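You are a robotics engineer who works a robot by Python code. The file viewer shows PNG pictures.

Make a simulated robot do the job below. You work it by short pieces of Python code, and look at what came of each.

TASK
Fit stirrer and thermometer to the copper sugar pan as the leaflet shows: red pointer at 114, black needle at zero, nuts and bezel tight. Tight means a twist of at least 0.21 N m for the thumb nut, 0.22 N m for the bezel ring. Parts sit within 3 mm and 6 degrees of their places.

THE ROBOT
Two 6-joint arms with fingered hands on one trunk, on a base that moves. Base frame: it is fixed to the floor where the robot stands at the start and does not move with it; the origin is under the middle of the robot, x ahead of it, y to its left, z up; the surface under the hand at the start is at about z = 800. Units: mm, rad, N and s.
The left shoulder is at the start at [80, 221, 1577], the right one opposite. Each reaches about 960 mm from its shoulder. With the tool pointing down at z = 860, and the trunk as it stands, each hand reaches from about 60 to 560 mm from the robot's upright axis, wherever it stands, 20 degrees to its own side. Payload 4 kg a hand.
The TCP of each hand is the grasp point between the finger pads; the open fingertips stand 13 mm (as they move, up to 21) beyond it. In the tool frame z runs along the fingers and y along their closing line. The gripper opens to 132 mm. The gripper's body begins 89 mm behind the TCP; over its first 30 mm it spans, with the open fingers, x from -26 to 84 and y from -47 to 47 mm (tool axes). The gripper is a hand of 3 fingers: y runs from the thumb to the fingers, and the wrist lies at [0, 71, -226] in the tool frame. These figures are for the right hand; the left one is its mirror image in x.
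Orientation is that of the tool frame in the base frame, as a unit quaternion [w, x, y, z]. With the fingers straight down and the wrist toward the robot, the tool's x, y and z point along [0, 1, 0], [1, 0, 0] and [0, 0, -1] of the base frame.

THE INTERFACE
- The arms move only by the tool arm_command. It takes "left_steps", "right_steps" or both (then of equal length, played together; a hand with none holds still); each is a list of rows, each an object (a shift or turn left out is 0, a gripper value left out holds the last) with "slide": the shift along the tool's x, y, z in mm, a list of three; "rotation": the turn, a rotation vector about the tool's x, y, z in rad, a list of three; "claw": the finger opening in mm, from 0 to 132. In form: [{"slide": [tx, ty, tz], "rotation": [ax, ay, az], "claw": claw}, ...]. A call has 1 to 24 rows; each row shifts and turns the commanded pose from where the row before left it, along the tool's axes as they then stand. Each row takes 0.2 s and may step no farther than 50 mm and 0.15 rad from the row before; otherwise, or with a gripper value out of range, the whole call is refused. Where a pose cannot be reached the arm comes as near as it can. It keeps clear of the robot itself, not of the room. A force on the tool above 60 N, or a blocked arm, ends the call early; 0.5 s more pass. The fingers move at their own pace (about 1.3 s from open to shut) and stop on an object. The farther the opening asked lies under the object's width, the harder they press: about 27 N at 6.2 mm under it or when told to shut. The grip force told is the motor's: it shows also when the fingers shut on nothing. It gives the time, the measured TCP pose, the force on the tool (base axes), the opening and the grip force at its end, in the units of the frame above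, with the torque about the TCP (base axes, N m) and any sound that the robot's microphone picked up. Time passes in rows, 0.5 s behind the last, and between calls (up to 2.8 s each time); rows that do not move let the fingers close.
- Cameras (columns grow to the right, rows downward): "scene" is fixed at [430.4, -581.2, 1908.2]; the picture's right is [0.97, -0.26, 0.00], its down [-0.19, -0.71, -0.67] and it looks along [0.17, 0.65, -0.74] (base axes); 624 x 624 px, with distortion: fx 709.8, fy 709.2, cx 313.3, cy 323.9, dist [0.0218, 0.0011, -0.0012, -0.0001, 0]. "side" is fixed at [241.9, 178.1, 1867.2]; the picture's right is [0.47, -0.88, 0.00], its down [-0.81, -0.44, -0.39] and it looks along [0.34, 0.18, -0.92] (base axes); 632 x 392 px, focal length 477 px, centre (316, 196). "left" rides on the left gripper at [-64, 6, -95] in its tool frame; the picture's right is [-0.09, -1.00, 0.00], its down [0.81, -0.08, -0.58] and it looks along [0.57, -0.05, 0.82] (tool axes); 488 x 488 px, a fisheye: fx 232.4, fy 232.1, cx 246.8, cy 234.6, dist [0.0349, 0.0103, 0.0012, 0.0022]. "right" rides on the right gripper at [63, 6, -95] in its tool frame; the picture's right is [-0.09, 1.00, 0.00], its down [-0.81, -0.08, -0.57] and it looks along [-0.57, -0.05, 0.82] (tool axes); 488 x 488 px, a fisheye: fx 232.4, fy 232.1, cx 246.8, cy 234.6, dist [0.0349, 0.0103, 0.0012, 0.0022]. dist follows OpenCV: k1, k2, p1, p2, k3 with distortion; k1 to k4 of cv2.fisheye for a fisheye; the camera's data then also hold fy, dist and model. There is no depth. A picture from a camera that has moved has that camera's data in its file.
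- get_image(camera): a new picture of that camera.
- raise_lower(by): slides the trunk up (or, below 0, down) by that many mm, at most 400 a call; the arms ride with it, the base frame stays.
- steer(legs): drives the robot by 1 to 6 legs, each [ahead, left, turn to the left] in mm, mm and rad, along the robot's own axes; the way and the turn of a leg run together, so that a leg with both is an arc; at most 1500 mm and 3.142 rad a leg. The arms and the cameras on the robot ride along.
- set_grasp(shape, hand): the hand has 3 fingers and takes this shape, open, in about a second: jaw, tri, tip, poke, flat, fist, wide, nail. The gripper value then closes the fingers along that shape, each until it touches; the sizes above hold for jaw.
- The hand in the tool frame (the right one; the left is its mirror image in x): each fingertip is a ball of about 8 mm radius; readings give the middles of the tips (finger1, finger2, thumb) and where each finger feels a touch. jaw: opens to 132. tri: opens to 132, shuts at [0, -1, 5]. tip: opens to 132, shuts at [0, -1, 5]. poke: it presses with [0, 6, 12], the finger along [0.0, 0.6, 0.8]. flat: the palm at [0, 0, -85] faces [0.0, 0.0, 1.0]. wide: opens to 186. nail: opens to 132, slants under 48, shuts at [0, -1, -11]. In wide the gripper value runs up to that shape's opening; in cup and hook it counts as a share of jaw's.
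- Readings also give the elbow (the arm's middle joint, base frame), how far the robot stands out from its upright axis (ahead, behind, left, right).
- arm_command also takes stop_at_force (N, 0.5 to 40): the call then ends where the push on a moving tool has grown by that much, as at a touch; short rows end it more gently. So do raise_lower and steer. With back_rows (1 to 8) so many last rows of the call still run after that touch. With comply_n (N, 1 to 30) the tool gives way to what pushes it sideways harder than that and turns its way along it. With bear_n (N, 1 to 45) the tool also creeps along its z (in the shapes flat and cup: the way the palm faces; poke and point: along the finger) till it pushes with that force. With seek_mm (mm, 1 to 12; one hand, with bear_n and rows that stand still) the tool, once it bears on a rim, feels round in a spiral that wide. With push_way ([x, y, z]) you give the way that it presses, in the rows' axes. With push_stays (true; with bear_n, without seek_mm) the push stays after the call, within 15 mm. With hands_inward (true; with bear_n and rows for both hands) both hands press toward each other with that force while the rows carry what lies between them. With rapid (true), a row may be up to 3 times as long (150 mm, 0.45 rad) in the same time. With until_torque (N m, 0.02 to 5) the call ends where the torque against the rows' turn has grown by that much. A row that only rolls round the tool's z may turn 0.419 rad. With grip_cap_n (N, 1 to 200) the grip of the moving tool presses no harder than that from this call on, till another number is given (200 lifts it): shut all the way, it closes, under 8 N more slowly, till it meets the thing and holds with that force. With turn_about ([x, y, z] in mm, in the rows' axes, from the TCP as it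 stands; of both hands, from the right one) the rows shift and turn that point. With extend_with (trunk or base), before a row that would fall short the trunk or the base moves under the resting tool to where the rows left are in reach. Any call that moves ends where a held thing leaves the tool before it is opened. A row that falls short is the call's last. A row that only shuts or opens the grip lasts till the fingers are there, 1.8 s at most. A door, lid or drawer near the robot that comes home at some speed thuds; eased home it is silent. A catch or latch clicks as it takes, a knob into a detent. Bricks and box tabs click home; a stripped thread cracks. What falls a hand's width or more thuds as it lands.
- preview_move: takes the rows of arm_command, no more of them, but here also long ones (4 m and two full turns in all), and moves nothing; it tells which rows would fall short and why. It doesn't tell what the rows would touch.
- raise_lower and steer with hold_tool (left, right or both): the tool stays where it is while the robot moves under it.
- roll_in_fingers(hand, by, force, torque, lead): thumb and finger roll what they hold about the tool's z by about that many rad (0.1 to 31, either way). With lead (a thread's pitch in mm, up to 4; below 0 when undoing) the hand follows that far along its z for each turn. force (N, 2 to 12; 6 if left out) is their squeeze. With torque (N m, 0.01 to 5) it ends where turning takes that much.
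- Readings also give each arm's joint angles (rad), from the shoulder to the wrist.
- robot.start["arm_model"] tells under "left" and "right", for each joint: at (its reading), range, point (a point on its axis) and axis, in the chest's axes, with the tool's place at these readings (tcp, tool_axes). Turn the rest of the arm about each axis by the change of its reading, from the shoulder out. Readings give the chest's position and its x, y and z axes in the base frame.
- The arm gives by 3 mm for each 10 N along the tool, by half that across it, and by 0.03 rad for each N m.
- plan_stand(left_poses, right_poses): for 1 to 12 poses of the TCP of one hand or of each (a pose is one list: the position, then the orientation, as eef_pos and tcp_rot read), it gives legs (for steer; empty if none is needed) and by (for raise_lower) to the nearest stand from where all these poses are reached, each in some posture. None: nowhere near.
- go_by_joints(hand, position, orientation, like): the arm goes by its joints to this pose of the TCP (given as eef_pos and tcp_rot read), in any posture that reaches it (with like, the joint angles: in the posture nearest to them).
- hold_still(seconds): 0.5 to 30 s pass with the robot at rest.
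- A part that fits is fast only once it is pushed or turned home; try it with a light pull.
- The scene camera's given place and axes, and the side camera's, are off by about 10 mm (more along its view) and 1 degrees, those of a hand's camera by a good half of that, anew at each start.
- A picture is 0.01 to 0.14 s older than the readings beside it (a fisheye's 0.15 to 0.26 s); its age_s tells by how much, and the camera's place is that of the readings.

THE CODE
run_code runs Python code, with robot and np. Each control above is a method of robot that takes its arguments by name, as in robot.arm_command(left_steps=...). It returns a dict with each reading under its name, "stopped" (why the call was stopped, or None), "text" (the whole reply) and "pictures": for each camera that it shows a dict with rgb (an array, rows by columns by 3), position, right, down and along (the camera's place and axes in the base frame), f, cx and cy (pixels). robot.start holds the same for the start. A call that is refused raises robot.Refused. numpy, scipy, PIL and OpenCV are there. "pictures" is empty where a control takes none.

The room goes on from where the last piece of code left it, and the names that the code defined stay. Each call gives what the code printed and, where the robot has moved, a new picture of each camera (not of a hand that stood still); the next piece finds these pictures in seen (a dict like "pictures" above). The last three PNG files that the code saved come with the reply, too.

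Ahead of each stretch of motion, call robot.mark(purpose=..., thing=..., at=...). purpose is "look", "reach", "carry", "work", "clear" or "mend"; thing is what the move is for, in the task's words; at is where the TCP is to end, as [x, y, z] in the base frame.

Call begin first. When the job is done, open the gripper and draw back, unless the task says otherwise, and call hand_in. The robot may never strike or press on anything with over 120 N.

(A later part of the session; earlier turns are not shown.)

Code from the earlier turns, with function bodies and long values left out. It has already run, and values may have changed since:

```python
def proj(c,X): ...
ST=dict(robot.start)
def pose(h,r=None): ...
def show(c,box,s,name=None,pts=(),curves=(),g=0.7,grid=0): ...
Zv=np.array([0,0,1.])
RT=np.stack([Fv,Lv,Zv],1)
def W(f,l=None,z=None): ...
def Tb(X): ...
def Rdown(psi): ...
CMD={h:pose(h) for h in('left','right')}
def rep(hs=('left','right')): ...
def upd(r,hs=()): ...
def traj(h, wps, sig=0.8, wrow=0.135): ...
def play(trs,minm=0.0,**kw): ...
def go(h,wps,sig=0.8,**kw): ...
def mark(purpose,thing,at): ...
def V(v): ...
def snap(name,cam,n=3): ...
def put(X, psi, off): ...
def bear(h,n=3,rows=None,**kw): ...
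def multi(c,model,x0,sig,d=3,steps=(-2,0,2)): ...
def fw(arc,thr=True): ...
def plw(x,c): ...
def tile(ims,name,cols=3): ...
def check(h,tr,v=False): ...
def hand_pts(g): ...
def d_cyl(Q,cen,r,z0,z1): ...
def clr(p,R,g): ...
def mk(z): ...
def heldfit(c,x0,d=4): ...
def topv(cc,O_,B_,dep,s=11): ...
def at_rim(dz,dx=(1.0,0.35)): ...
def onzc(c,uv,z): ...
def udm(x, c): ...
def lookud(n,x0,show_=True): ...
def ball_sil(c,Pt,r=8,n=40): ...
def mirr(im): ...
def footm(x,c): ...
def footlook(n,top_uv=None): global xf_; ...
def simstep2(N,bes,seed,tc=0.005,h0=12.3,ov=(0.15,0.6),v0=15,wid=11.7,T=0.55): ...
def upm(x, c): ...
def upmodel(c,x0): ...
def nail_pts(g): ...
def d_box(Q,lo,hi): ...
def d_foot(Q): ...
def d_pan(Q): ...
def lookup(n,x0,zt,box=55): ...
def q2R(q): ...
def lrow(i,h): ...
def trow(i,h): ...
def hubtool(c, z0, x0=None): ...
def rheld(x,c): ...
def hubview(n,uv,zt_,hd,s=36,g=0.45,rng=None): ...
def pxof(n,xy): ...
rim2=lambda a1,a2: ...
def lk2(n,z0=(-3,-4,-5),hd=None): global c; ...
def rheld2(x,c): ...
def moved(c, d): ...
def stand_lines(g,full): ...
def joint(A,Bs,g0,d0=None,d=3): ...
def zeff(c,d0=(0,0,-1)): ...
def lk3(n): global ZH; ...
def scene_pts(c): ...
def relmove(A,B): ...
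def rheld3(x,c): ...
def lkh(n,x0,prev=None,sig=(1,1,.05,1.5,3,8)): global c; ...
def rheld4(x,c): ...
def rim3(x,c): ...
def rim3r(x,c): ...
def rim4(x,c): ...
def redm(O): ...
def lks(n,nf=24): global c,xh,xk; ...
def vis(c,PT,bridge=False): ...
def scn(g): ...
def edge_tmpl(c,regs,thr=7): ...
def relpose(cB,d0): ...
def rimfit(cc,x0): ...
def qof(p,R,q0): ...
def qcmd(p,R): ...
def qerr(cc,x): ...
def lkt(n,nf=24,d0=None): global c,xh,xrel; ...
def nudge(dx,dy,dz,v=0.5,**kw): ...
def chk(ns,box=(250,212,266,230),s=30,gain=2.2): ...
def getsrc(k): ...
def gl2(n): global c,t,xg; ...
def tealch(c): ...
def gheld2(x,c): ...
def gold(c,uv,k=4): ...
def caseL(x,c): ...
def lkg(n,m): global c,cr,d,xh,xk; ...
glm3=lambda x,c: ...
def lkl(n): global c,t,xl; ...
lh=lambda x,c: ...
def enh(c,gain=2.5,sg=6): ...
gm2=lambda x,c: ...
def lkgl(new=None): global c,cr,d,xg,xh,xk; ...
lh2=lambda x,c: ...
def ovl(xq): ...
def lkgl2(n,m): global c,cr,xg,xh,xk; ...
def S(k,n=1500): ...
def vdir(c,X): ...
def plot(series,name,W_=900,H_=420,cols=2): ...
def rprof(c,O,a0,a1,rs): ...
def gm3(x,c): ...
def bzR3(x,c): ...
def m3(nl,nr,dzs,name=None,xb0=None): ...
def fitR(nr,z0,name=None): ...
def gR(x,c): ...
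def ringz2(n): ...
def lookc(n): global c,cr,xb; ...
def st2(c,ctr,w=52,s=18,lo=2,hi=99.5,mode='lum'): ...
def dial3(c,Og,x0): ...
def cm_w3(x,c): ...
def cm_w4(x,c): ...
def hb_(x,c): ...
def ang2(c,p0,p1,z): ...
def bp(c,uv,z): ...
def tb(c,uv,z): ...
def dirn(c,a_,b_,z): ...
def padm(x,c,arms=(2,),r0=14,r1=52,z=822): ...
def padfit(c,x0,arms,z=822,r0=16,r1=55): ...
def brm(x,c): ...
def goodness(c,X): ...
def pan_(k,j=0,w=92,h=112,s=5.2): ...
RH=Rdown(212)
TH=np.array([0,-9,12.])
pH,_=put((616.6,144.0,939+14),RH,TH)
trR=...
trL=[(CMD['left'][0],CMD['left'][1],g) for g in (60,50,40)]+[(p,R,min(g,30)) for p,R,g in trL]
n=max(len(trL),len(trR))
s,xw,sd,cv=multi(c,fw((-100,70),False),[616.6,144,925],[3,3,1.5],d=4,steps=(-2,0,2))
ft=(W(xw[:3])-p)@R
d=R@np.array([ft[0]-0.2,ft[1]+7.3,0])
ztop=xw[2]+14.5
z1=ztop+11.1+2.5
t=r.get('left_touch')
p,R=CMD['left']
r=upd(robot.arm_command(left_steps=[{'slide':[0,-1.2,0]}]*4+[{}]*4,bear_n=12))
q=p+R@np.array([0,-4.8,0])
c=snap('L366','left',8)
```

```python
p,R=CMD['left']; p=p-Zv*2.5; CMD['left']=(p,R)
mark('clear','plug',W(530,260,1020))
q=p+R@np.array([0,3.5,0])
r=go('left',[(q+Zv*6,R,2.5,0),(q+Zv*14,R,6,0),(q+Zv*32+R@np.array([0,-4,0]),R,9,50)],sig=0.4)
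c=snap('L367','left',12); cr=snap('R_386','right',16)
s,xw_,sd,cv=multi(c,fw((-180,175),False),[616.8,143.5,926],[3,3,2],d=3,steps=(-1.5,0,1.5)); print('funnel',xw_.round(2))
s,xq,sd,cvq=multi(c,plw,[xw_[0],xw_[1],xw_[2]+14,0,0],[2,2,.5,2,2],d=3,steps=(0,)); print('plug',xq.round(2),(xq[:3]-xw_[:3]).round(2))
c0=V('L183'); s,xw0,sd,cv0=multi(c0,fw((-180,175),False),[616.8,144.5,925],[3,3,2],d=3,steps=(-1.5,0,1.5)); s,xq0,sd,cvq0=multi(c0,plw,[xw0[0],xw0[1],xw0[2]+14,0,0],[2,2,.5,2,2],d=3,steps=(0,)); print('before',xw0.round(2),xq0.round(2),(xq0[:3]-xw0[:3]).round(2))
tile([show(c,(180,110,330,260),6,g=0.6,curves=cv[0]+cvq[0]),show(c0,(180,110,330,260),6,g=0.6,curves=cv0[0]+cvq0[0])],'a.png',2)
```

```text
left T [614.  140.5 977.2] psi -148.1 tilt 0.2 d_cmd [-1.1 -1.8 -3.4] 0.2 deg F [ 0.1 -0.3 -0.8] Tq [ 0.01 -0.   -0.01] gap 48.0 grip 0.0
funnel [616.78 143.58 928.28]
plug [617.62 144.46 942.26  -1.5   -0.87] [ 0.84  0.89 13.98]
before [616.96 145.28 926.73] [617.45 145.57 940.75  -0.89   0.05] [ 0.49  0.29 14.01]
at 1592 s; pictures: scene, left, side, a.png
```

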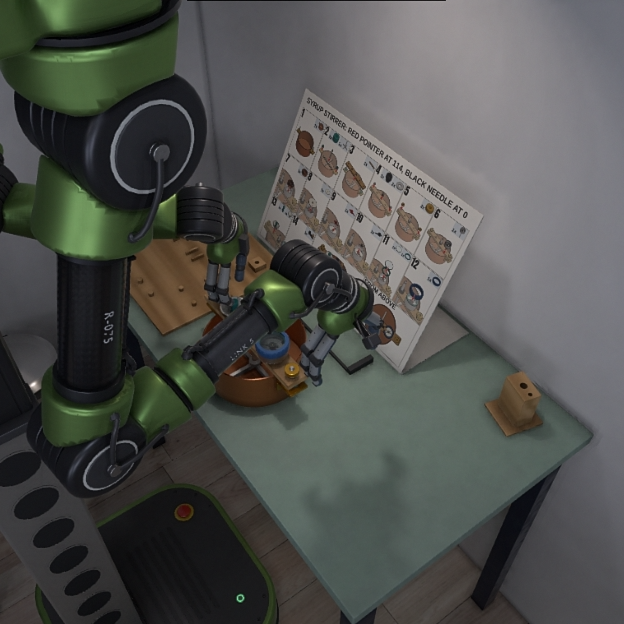

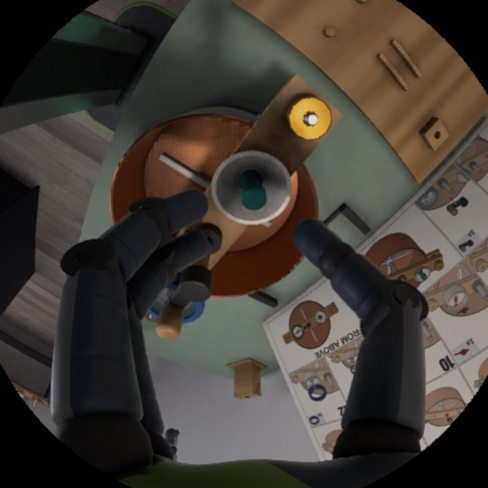

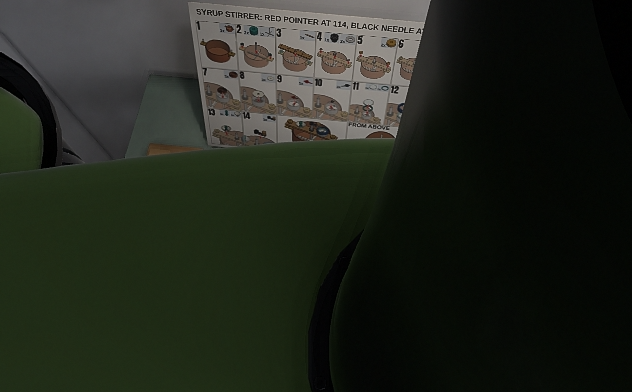

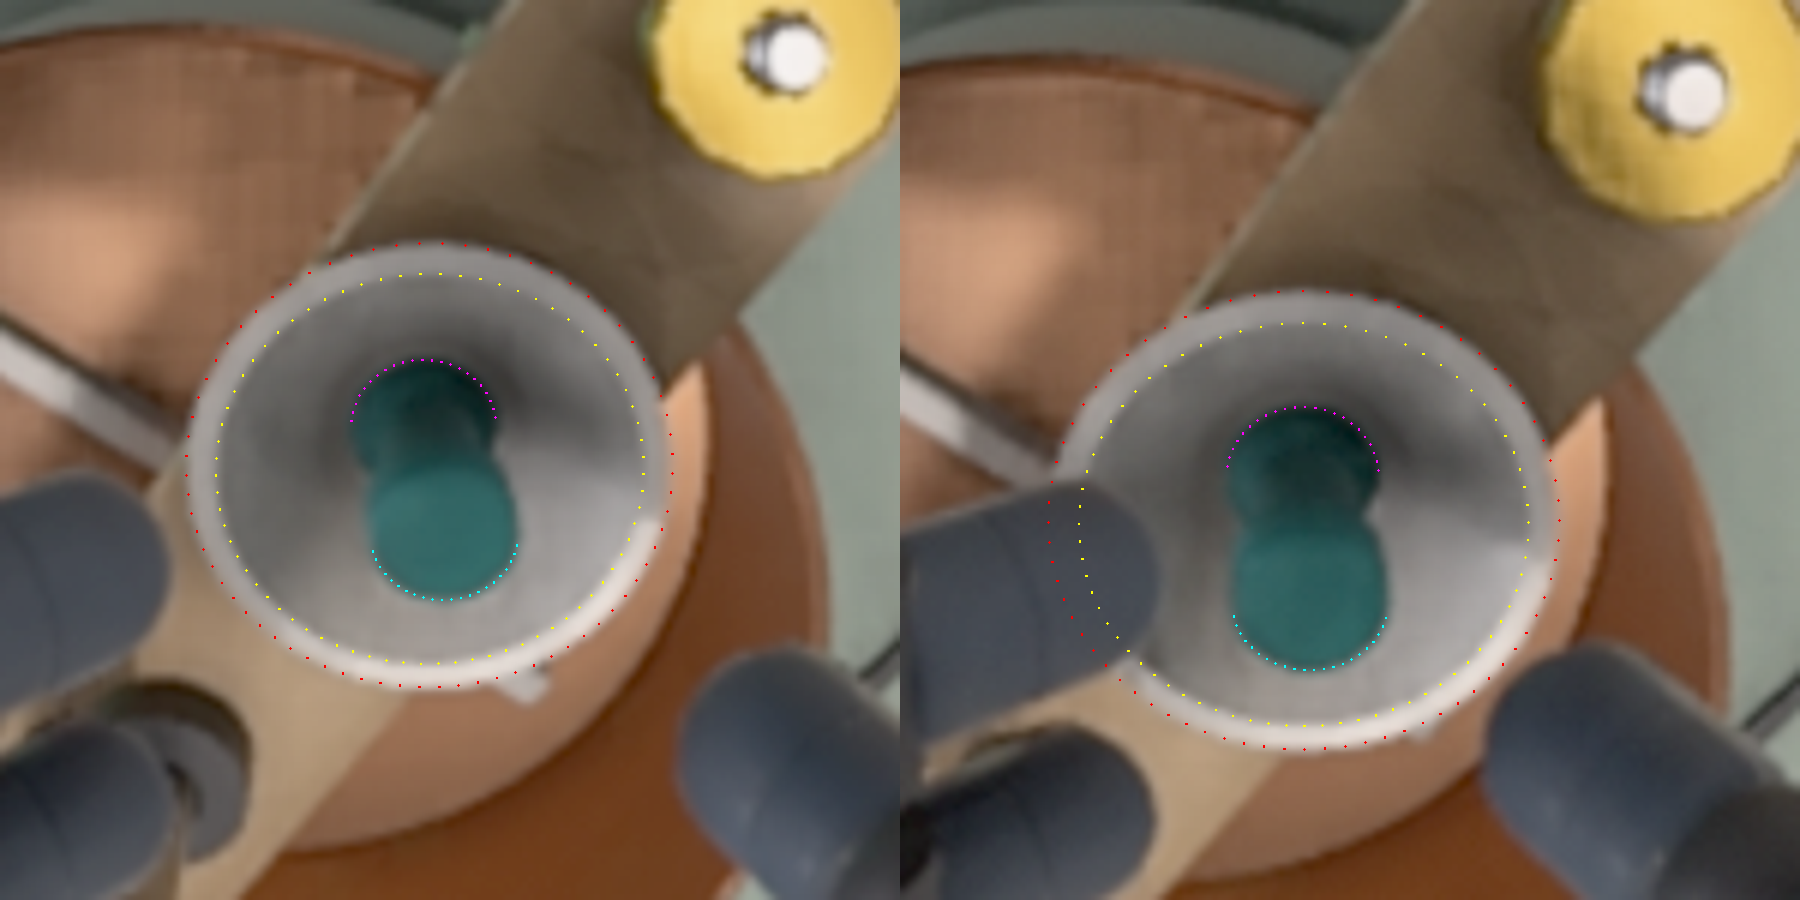

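```python
wps=[(W([598,168,1005]),Rdown(213),18,60),(W([560,230,1025]),Rdown(216),34,85),(W([530,285,1030]),Rdown(218),30,100)]
tr=traj('left',wps,0.7); print(len(tr),check('left',tr))
mark('clear','plug',W([530,285,1030]))
r=play({'left':tr})
c=snap('L368','left',16); cr=snap('R_387','right',16); cs=snap('S_end','scene',12)
ims=[]
for c_,s in ((c,85),(cr,80),(cs,68)):
    u,v=proj(c_,W((617,79,890))[None])[0]; ims.append(show(c_,(u-s,v-s,u+s,v+s),900/2/s,g=0.6).resize((900,900)))
tile(ims[:2],'a.png',2); ims[2].save('b.png')
show(cs,(90,70,624,560),3,'c.png',g=0.7)
```

```text
9 0.22466897513812034
left T [ 530.7  284.6 1027.4] psi -142.3 tilt 0.4 d_cmd [ 0.7 -0.4 -2.6] 0.5 deg F [ 0.3  0.3 -0.7] Tq [0.02 0.02 0.05] gap 100.5 grip 0.1
at 1595 s; pictures: scene, left, side, a.png, b.png, c.png
```

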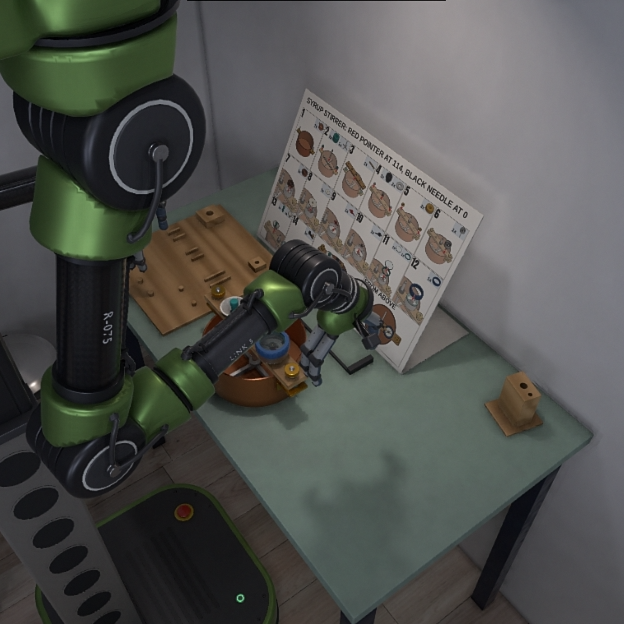

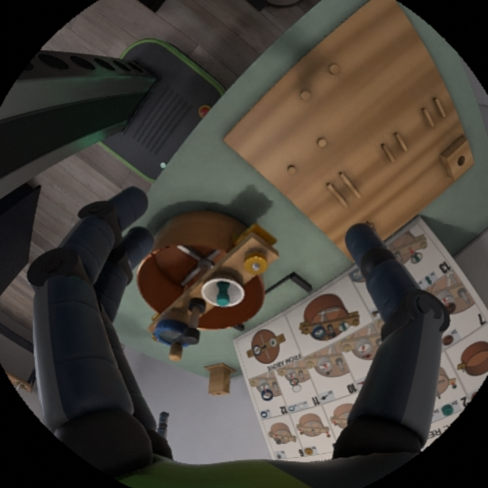

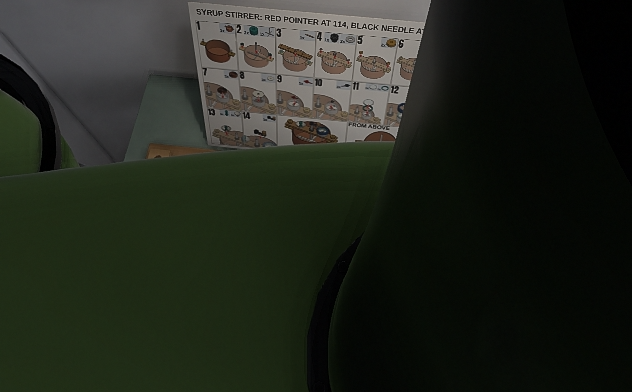

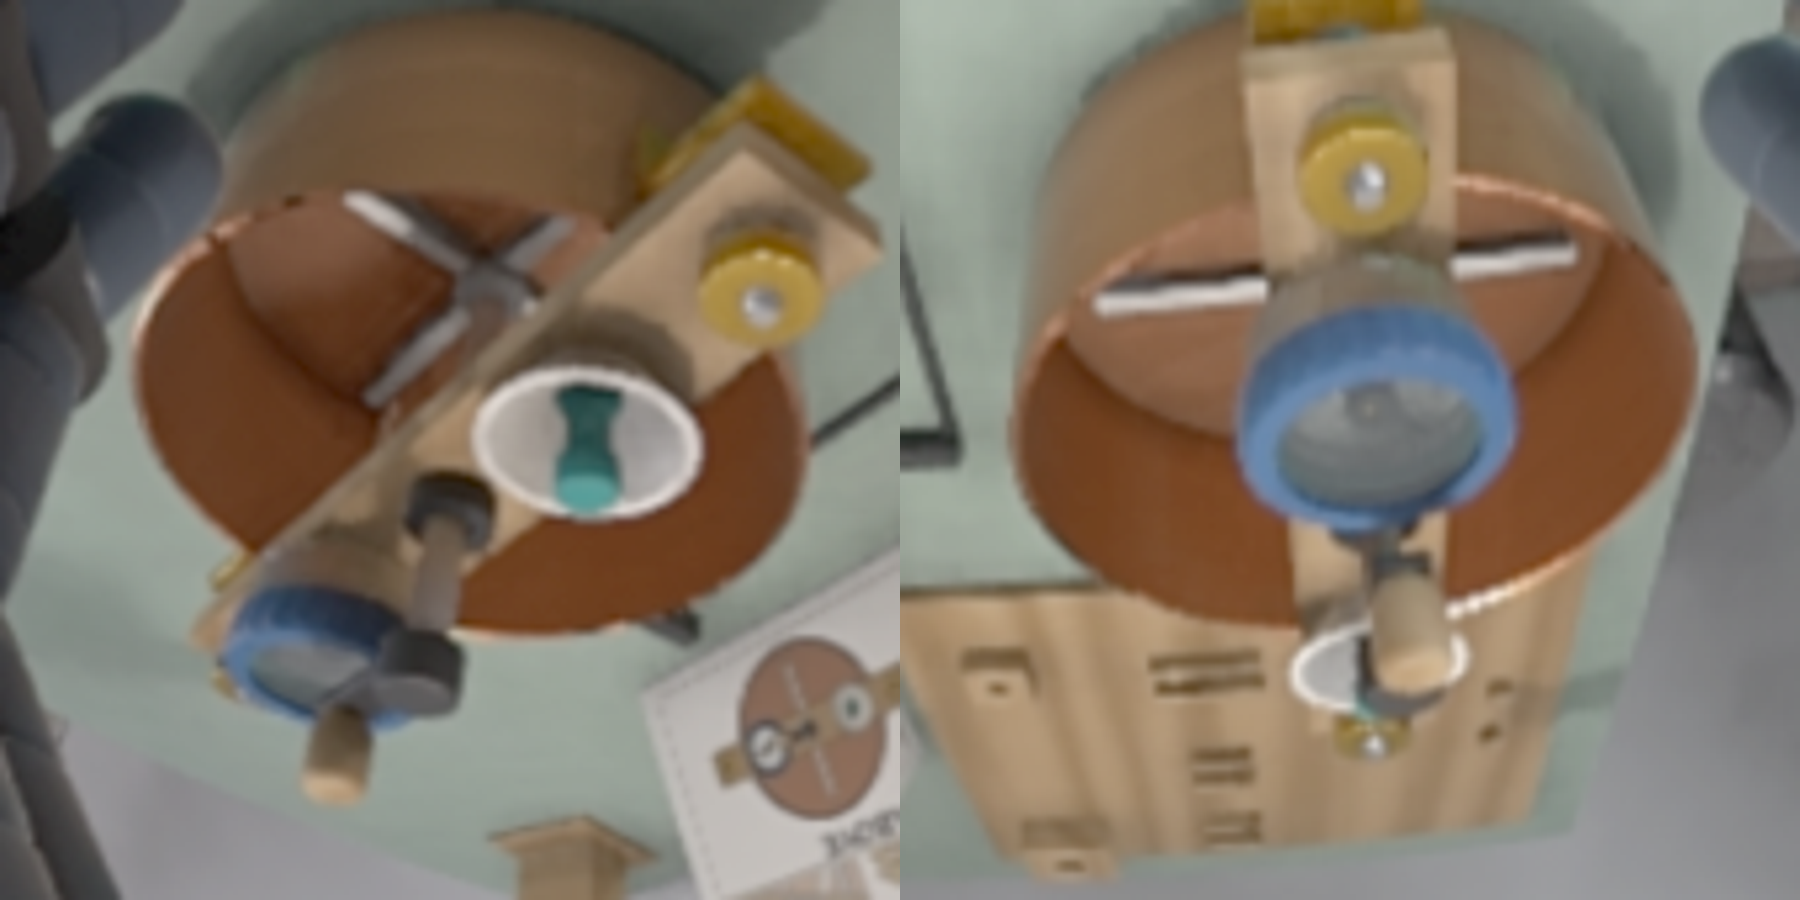

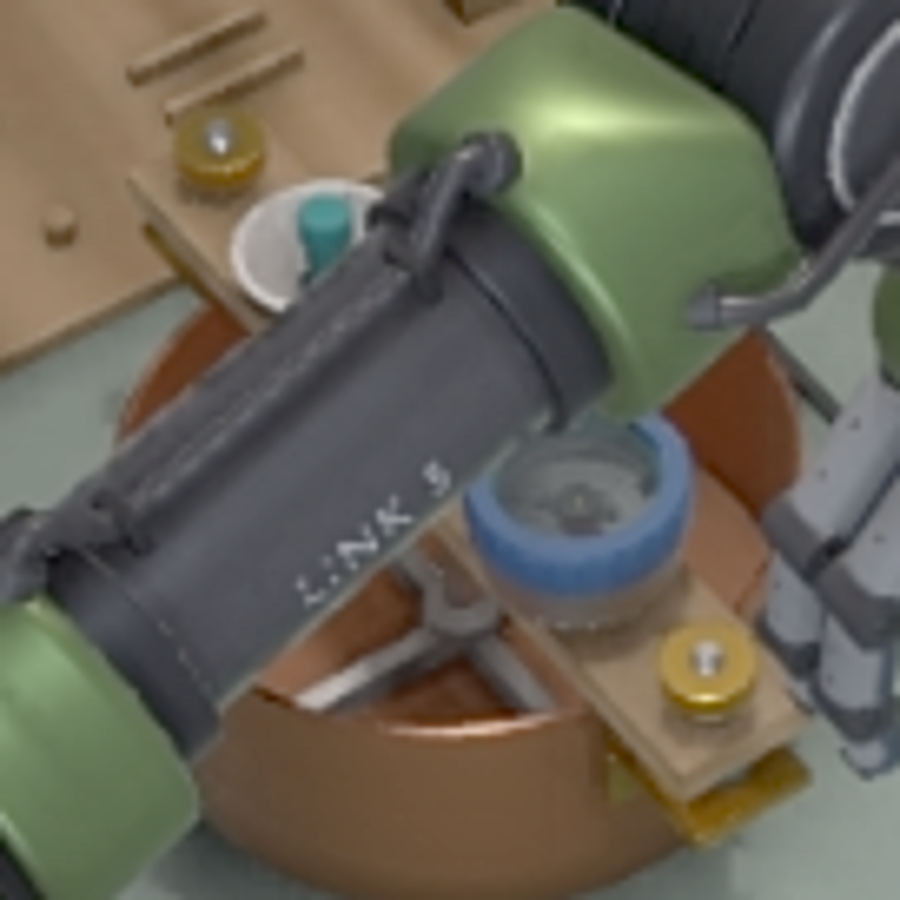

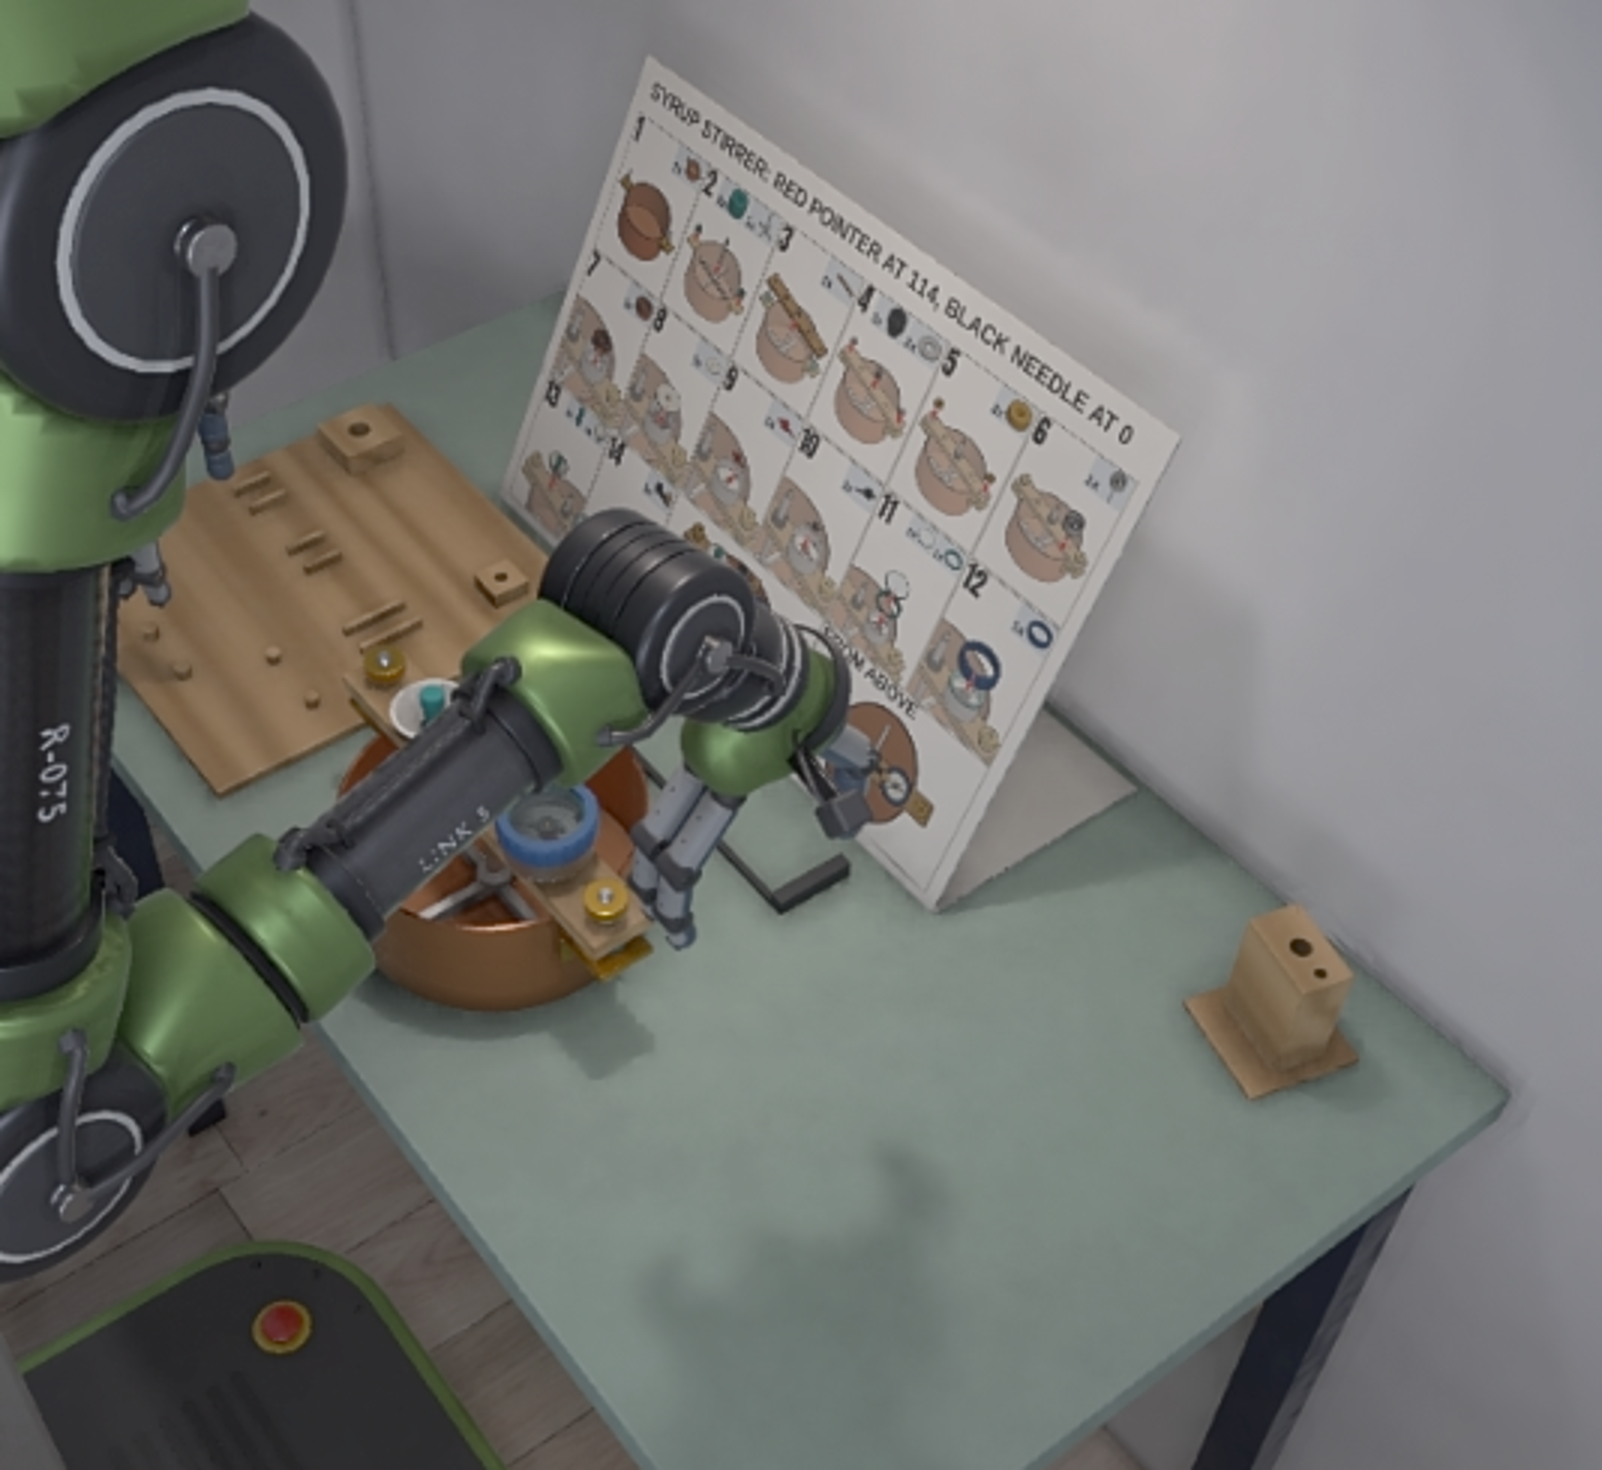

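Request:
hand_in()

```text
Handed in.
```

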